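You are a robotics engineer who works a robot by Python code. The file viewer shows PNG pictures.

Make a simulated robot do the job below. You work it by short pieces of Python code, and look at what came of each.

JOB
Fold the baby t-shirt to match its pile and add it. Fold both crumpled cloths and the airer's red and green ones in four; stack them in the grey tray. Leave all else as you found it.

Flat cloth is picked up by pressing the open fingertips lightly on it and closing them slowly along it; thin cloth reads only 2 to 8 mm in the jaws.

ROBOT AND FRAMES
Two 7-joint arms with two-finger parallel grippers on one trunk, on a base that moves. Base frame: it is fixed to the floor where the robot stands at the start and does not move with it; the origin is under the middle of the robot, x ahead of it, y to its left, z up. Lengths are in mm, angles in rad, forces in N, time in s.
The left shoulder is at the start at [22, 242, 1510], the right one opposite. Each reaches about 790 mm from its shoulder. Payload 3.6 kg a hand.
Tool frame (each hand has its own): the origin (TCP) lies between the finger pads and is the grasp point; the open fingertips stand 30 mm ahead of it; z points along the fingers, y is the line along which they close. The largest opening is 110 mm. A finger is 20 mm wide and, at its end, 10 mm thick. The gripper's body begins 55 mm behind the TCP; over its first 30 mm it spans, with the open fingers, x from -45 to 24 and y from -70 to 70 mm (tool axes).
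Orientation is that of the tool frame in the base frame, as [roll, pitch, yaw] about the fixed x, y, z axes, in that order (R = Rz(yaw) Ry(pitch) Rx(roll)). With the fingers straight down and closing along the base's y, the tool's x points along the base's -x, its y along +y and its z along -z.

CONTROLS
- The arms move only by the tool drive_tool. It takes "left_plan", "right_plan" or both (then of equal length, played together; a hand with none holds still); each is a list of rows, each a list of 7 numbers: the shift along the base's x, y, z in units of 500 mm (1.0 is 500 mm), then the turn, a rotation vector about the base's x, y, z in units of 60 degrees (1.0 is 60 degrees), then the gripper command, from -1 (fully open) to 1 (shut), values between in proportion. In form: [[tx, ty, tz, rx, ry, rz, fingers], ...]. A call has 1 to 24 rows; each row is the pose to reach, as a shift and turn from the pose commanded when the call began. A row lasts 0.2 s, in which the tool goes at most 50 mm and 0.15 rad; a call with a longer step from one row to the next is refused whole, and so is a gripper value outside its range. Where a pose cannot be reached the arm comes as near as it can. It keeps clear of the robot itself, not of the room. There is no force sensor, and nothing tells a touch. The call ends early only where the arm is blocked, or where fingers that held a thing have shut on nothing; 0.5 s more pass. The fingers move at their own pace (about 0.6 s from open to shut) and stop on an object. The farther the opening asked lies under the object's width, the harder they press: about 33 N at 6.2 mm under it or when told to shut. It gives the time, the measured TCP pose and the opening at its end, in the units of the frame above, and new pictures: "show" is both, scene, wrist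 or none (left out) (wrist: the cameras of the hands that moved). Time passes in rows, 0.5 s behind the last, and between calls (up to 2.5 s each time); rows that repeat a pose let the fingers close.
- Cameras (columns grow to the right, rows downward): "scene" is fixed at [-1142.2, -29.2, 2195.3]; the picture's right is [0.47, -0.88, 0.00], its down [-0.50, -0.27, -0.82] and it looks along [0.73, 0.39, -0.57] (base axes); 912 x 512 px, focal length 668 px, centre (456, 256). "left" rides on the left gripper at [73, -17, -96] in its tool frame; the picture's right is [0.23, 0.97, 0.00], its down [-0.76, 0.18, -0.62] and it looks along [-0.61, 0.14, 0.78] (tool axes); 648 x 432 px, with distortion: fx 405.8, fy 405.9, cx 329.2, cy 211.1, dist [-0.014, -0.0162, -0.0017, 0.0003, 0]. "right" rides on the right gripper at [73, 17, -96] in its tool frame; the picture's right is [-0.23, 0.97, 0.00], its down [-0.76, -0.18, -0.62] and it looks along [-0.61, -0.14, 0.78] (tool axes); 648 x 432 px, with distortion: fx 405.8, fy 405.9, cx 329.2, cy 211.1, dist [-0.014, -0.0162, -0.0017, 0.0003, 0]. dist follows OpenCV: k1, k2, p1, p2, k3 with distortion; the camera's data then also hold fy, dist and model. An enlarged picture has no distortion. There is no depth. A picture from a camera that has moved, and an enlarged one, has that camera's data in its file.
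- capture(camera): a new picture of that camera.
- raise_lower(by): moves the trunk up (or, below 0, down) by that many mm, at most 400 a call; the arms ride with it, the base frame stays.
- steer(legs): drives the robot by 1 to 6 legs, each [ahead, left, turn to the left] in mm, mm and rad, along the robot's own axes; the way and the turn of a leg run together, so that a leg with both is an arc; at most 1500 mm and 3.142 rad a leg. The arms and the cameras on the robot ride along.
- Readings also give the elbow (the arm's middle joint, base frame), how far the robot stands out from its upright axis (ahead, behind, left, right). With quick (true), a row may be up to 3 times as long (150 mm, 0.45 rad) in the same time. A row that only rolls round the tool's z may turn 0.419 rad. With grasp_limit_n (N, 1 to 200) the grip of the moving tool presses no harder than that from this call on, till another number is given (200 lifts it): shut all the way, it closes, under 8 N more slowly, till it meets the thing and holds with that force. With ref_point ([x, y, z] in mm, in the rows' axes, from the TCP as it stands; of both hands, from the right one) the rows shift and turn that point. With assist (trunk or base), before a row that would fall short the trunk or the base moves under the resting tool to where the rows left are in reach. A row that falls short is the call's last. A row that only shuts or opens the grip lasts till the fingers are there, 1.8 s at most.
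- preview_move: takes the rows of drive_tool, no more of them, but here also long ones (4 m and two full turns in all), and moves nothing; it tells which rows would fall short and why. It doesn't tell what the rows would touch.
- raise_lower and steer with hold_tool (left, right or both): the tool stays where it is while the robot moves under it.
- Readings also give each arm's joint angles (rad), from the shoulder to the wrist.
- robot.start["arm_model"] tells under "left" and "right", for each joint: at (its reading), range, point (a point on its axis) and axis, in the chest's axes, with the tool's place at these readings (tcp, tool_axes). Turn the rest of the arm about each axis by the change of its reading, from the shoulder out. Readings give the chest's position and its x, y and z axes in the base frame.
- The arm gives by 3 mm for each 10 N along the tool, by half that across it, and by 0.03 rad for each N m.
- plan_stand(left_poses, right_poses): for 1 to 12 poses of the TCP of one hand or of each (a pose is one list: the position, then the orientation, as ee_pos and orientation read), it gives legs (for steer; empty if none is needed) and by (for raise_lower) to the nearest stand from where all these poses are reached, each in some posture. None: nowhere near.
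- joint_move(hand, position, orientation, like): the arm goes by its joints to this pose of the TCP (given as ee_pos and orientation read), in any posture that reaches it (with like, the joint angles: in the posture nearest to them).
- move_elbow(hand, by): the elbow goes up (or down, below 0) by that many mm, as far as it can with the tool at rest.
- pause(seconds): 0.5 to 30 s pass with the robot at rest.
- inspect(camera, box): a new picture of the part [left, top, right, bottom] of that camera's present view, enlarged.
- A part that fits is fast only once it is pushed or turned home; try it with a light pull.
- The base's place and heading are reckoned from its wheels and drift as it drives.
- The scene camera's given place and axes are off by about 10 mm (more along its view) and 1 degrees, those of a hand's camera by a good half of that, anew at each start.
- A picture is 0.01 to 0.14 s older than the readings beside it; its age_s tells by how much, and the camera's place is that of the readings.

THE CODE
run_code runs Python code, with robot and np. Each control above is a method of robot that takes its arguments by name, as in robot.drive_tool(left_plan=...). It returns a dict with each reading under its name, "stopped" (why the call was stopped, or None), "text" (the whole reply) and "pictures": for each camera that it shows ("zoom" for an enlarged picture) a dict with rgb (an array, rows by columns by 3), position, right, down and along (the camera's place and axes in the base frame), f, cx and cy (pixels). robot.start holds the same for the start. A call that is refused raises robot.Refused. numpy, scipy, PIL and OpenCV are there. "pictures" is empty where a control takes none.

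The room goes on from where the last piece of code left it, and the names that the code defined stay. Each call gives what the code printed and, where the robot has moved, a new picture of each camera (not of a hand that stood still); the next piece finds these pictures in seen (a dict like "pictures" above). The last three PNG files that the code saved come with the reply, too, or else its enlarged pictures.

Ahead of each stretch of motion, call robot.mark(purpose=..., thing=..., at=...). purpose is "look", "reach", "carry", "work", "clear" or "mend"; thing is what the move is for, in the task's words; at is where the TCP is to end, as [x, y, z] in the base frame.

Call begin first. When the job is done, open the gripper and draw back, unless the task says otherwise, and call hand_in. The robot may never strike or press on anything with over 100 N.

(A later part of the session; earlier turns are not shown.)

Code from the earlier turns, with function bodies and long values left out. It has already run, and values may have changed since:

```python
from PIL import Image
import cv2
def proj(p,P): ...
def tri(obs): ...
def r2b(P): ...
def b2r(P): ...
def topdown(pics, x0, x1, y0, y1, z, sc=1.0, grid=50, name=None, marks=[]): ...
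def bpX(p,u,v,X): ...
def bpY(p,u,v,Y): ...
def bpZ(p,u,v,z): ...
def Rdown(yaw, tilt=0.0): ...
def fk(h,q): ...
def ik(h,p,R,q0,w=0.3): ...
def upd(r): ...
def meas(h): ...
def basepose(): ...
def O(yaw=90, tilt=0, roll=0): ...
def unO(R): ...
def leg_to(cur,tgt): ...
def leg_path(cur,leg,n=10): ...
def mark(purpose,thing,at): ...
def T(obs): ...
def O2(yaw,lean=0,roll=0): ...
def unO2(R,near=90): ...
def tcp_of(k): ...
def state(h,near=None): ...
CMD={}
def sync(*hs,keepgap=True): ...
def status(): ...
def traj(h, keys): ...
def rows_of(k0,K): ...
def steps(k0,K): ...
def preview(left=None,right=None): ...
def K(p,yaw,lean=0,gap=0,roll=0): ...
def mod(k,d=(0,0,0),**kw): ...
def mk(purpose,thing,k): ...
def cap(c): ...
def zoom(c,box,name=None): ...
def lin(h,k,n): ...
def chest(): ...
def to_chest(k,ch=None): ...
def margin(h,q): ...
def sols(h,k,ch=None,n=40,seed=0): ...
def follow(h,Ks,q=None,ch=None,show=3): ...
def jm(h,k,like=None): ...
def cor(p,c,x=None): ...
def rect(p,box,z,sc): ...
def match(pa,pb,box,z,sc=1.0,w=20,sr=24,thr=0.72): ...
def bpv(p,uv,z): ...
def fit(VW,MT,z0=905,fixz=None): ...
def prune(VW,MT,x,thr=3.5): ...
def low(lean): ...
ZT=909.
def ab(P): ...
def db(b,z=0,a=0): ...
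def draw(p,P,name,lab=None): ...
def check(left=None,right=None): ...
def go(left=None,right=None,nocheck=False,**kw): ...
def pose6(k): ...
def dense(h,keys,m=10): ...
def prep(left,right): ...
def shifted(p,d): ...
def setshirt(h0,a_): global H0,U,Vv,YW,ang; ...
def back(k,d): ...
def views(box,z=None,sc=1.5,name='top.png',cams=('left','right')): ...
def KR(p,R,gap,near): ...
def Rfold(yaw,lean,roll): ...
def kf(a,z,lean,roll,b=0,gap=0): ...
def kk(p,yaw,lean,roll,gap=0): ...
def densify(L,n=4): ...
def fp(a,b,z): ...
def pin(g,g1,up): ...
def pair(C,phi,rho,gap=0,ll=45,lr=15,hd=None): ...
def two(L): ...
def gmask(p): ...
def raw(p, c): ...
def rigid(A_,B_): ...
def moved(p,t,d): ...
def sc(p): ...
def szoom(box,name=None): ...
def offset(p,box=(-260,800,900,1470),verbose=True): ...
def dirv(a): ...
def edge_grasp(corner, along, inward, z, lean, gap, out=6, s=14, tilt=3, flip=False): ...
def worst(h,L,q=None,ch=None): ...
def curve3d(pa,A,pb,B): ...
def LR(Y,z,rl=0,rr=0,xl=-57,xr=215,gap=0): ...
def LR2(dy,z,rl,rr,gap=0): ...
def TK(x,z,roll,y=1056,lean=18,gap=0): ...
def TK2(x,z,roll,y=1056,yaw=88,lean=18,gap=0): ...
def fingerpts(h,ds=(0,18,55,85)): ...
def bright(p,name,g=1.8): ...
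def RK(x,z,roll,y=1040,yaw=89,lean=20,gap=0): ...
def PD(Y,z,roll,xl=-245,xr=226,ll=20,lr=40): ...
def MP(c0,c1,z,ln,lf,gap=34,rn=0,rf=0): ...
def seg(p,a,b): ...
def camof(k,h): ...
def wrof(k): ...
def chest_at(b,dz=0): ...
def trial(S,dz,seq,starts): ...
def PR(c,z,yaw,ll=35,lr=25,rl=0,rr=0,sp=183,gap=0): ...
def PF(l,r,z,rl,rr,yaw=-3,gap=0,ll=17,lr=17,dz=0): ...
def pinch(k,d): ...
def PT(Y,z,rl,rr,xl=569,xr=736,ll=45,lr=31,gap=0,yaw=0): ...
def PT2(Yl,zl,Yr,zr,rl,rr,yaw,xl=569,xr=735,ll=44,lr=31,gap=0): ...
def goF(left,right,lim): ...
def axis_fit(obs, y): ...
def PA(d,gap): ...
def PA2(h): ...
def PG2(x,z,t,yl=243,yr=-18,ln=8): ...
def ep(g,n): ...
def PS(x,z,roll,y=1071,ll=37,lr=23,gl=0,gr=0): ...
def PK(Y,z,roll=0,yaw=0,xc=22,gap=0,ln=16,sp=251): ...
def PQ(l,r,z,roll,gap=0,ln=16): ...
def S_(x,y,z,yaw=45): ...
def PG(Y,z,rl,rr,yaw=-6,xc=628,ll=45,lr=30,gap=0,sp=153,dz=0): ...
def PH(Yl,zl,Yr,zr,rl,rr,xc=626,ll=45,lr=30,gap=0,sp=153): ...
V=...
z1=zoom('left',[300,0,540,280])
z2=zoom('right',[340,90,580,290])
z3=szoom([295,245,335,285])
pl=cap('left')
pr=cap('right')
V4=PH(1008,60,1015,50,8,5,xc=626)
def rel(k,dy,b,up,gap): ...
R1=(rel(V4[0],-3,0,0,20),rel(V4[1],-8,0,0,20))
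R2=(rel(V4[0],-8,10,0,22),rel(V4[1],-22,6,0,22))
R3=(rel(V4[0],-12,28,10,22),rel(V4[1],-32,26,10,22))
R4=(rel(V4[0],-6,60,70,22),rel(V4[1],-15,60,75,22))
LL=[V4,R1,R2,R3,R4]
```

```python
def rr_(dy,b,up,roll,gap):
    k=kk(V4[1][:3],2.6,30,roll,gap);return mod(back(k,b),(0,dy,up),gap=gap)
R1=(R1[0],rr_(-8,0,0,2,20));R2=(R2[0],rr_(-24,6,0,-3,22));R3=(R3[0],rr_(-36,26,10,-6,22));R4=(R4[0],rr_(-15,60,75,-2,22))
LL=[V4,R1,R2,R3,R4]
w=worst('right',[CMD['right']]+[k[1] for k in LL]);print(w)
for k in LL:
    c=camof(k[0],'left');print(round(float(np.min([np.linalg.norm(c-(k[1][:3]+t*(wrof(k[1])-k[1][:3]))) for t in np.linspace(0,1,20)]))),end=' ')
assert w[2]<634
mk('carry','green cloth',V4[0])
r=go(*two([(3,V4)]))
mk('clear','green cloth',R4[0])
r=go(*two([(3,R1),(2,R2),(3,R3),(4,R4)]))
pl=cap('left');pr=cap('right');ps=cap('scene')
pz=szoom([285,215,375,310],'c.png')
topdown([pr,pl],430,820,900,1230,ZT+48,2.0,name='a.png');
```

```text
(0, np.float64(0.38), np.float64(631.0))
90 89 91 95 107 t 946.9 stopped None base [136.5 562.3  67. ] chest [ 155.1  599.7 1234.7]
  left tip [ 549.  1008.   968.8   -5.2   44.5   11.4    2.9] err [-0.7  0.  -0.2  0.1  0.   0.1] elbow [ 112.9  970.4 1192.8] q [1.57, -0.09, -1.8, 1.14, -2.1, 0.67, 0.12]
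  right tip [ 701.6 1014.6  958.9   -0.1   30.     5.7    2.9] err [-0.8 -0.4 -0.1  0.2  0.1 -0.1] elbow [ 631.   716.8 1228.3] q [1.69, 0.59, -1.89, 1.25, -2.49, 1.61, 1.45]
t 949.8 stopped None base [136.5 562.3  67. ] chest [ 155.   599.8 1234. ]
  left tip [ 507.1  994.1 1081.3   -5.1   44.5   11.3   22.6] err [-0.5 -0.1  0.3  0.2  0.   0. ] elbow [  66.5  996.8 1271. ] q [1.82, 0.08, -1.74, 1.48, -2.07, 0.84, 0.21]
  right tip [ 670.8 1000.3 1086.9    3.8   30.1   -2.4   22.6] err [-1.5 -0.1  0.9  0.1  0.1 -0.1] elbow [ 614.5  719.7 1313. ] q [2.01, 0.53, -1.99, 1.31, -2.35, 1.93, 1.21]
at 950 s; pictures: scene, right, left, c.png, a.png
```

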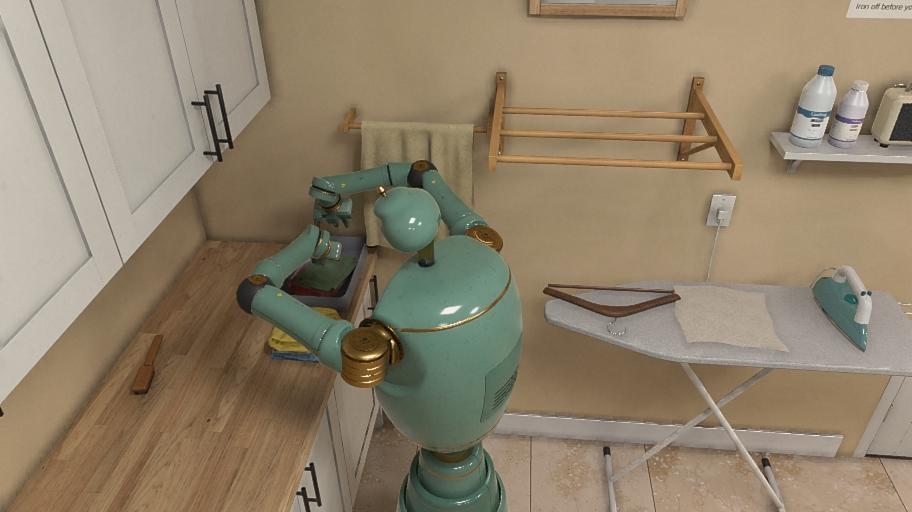

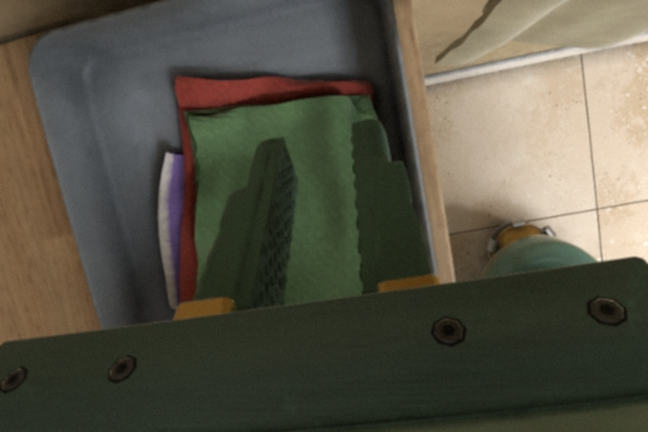

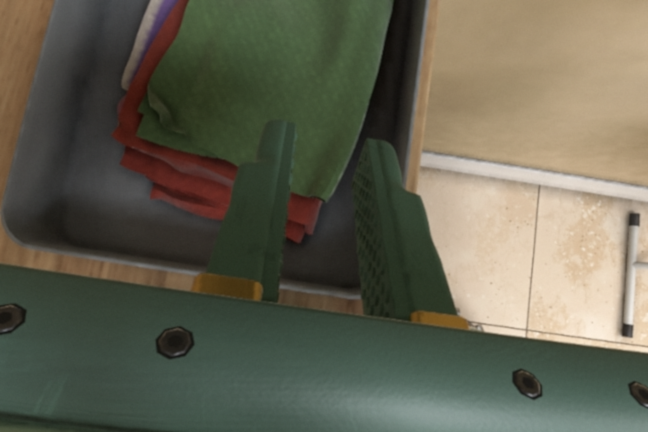

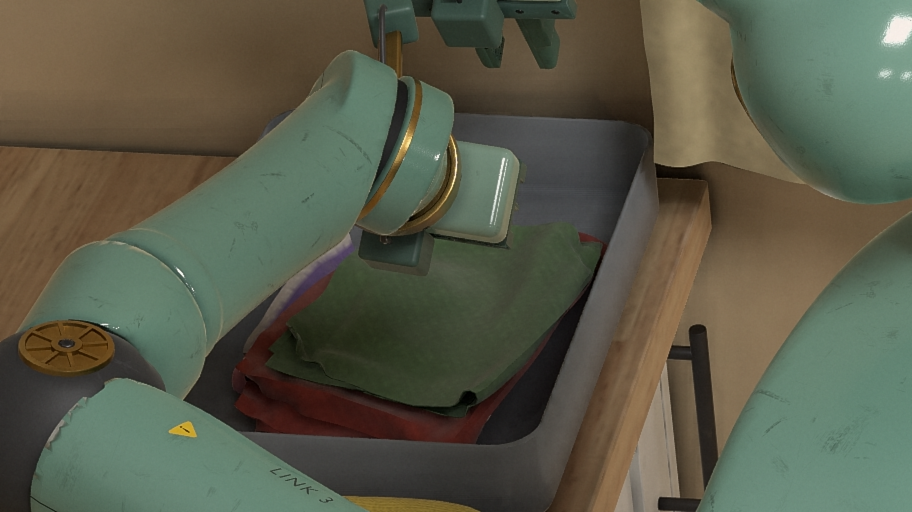

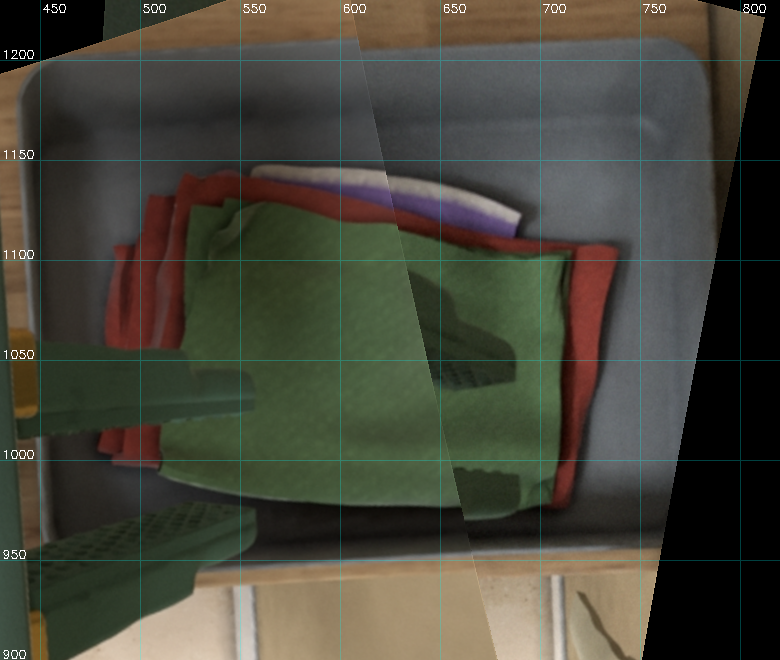

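```python
z1=zoom('left',[100,50,340,250]);bright(z1,'a.png',1.4)
z2=zoom('right',[140,50,420,240]);bright(z2,'b.png',1.6)
z3=szoom([298,255,358,305]);bright(z3,'c.png',1.8)
```

```text
at 950 s; pictures: a.png, b.png, c.png
```

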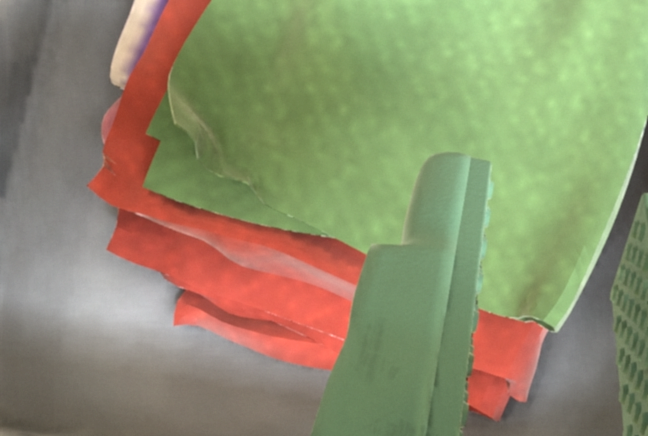

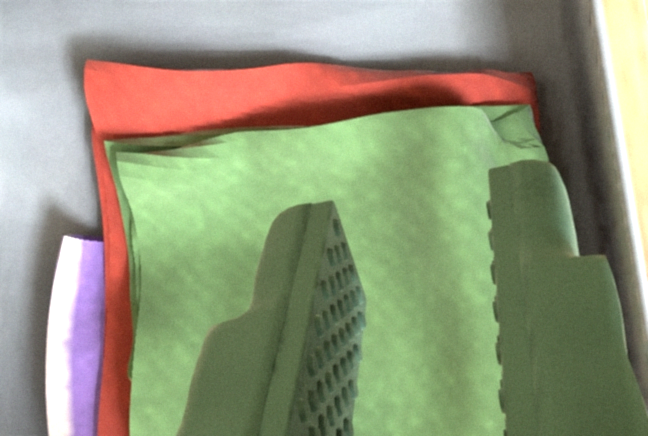

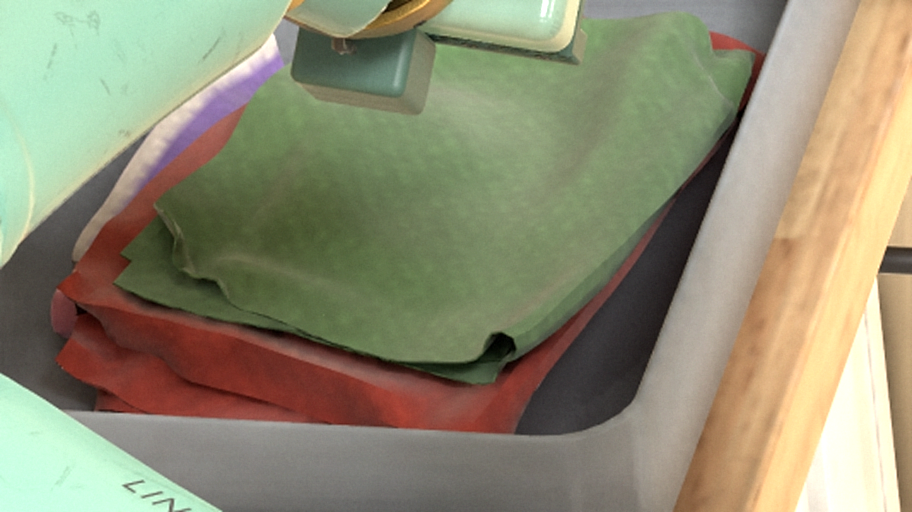

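```python
F=(kk([235,965,1150],10,35,8,100),kk([490,925,1175],10,22,0,100))
for i,h in enumerate(['left','right']):
    print(h,worst(h,[CMD[h],F[i]]))
print(check(*two([(9,F)])))
res=follow('right',densify([CMD['right'],F[1]],4),show=0)
for r_ in res: print(np.round(r_[2][3]),np.round(r_[2][5]))
res=follow('left',densify([CMD['left'],F[0]],4),show=0)
for r_ in res: print(np.round(r_[2][3]),np.round(r_[2][5]))
```

```text
left (0, np.float64(0.16), np.float64(68.0))
right (0, np.float64(0.51), np.float64(619.0))
every row is in reach
[ 615.  720. 1312.] [ 562. 1002. 1276.]
[ 619.  707. 1331.] [ 523.  979. 1302.]
[ 617.  699. 1347.] [ 485.  956. 1328.]
[ 612.  695. 1363.] [ 447.  933. 1354.]
[ 603.  696. 1377.] [ 409.  911. 1379.]
[  68.  997. 1270.] [ 353.  965. 1235.]
[  12. 1011. 1297.] [ 293.  953. 1259.]
[ -44. 1013. 1320.] [ 233.  941. 1282.]
[-104. 1005. 1336.] [ 174.  929. 1306.]
[-166.  986. 1343.] [ 115.  918. 1328.]
at 950 s; pictures: scene
```

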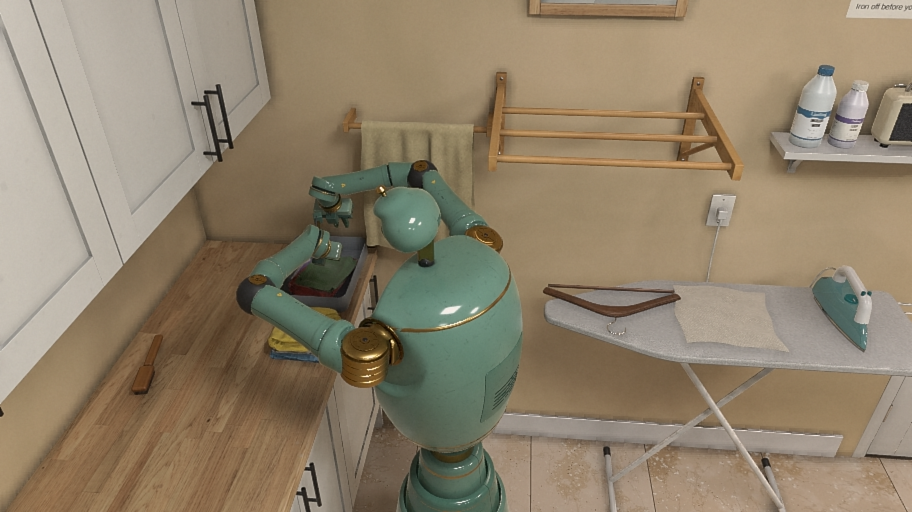

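```python
F=(kk([225,985,1150],8,35,8,105),kk([455,965,1160],8,22,0,105))
print([worst(h,[CMD[h],F[i]]) for i,h in enumerate(['left','right'])])
mk('clear','green cloth',F[0])
r=go(*two([(9,F)]))
pl=cap('left');pr=cap('right');ps=cap('scene')
pz=szoom([230,205,400,375],'c.png')
topdown([pr,pl],130,820,900,1230,ZT+52,1.3,name='a.png');
```

```text
[(0, np.float64(0.21), np.float64(68.0)), (0, np.float64(0.51), np.float64(615.0))]
t 952.2 stopped None base [136.6 562.3  67. ] chest [ 155.7  599.9 1235.5]
  left tip [ 225.2  984.9 1149.5    2.    34.8    9.9  104.5] err [ 0.2 -0.1 -0.5 -0.4  0.2  0.2] elbow [-184.5  982.3 1331.9] q [2.15, 0.87, -1.74, 2.31, -1.92, 1.18, 0.12]
  right tip [ 454.8  964.9 1160.3    8.    21.9   -0.   105.3] err [-0.2 -0.1  0.3  0.  -0.1 -0. ] elbow [ 566.9  737.8 1368.9] q [2.16, 0.36, -1.78, 1.65, -2.19, 2.19, 1.47]
at 952 s; pictures: scene, right, left, c.png, a.png
```

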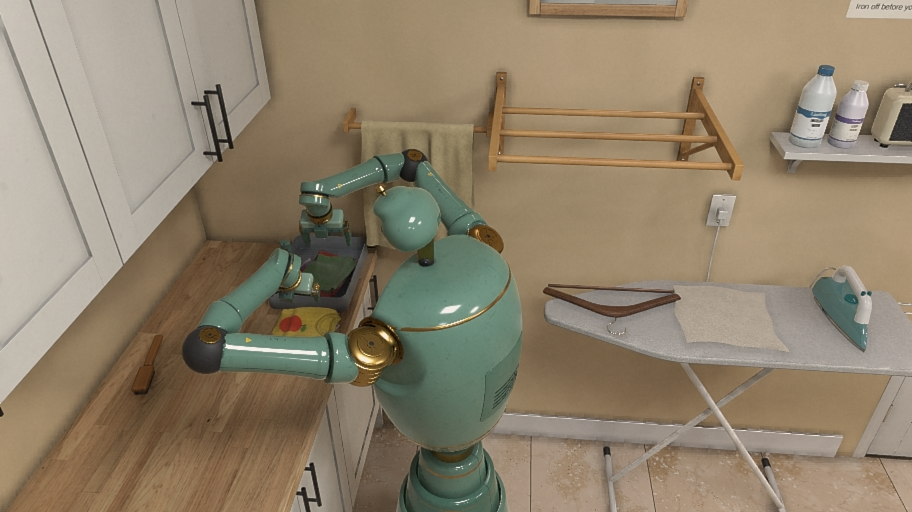

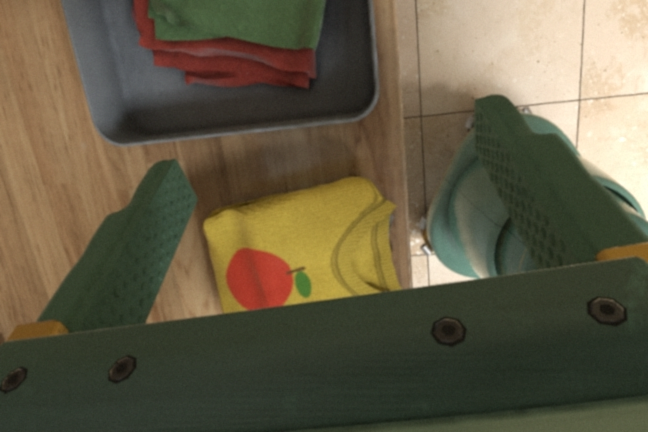

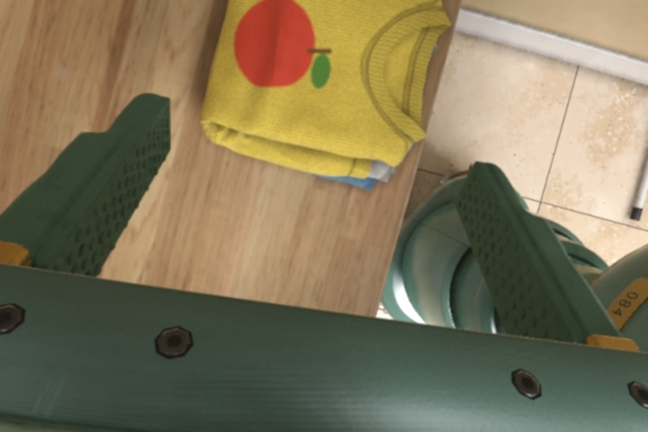

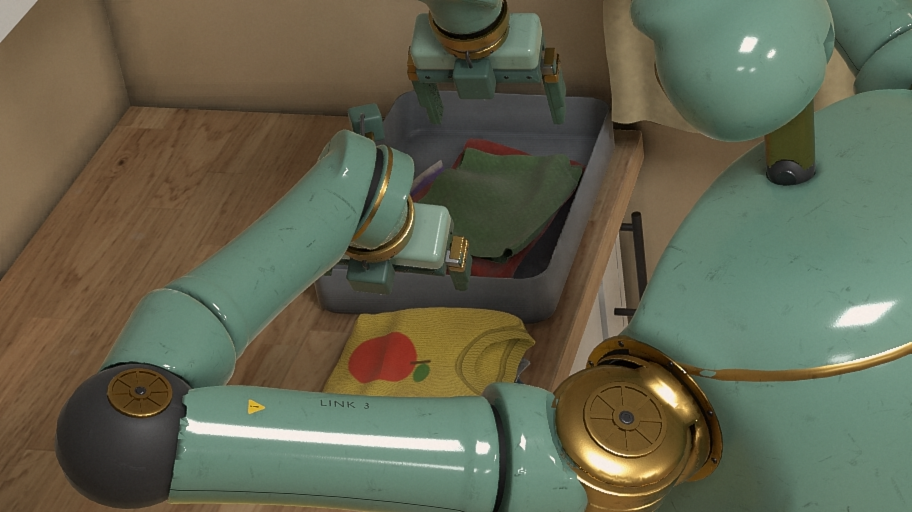

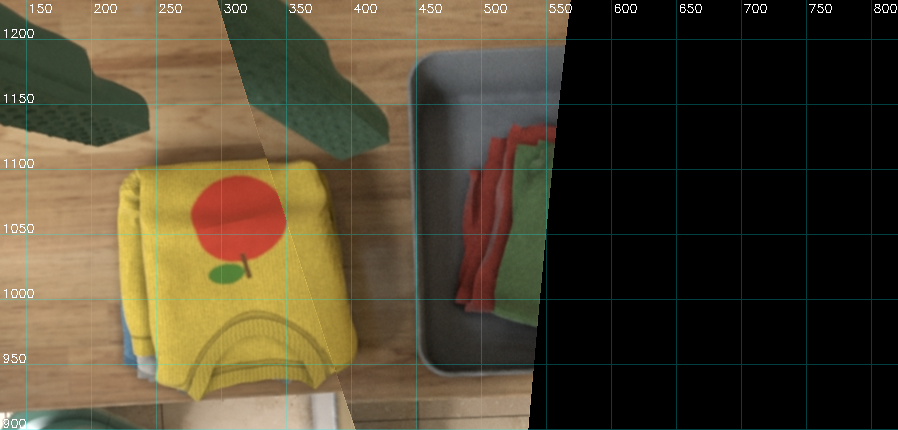

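```python
a=robot.start['pictures']['scene']['rgb'];b=cap('scene')['rgb']
Image.fromarray(np.vstack([a,b])).save('a.png')
d=np.abs(cv2.GaussianBlur(a,(5,5),0).astype(int)-cv2.GaussianBlur(b,(5,5),0).astype(int)).max(2)
Image.fromarray(np.clip(d*4,0,255).astype(np.uint8)).save('b.png')
```

```text
at 952 s; pictures: a.png, b.png
```

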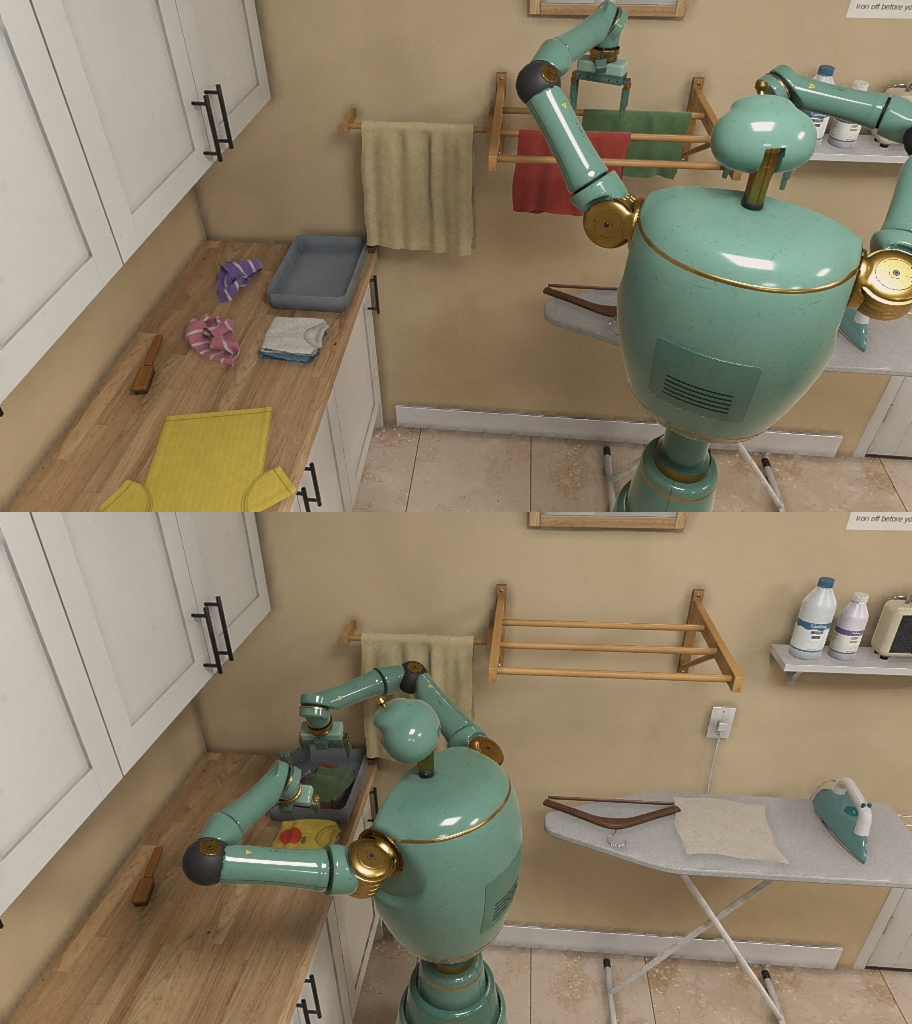

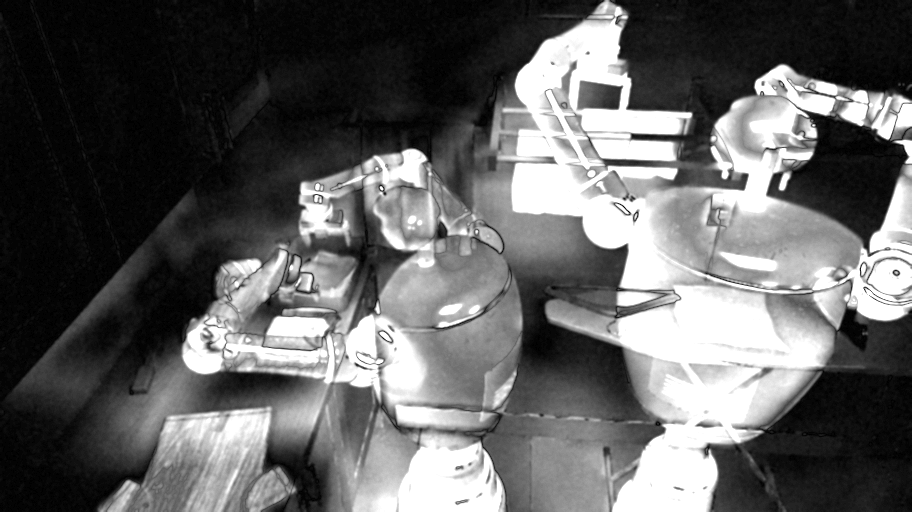

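Request:
hand_in()

```text
Handed in.
```

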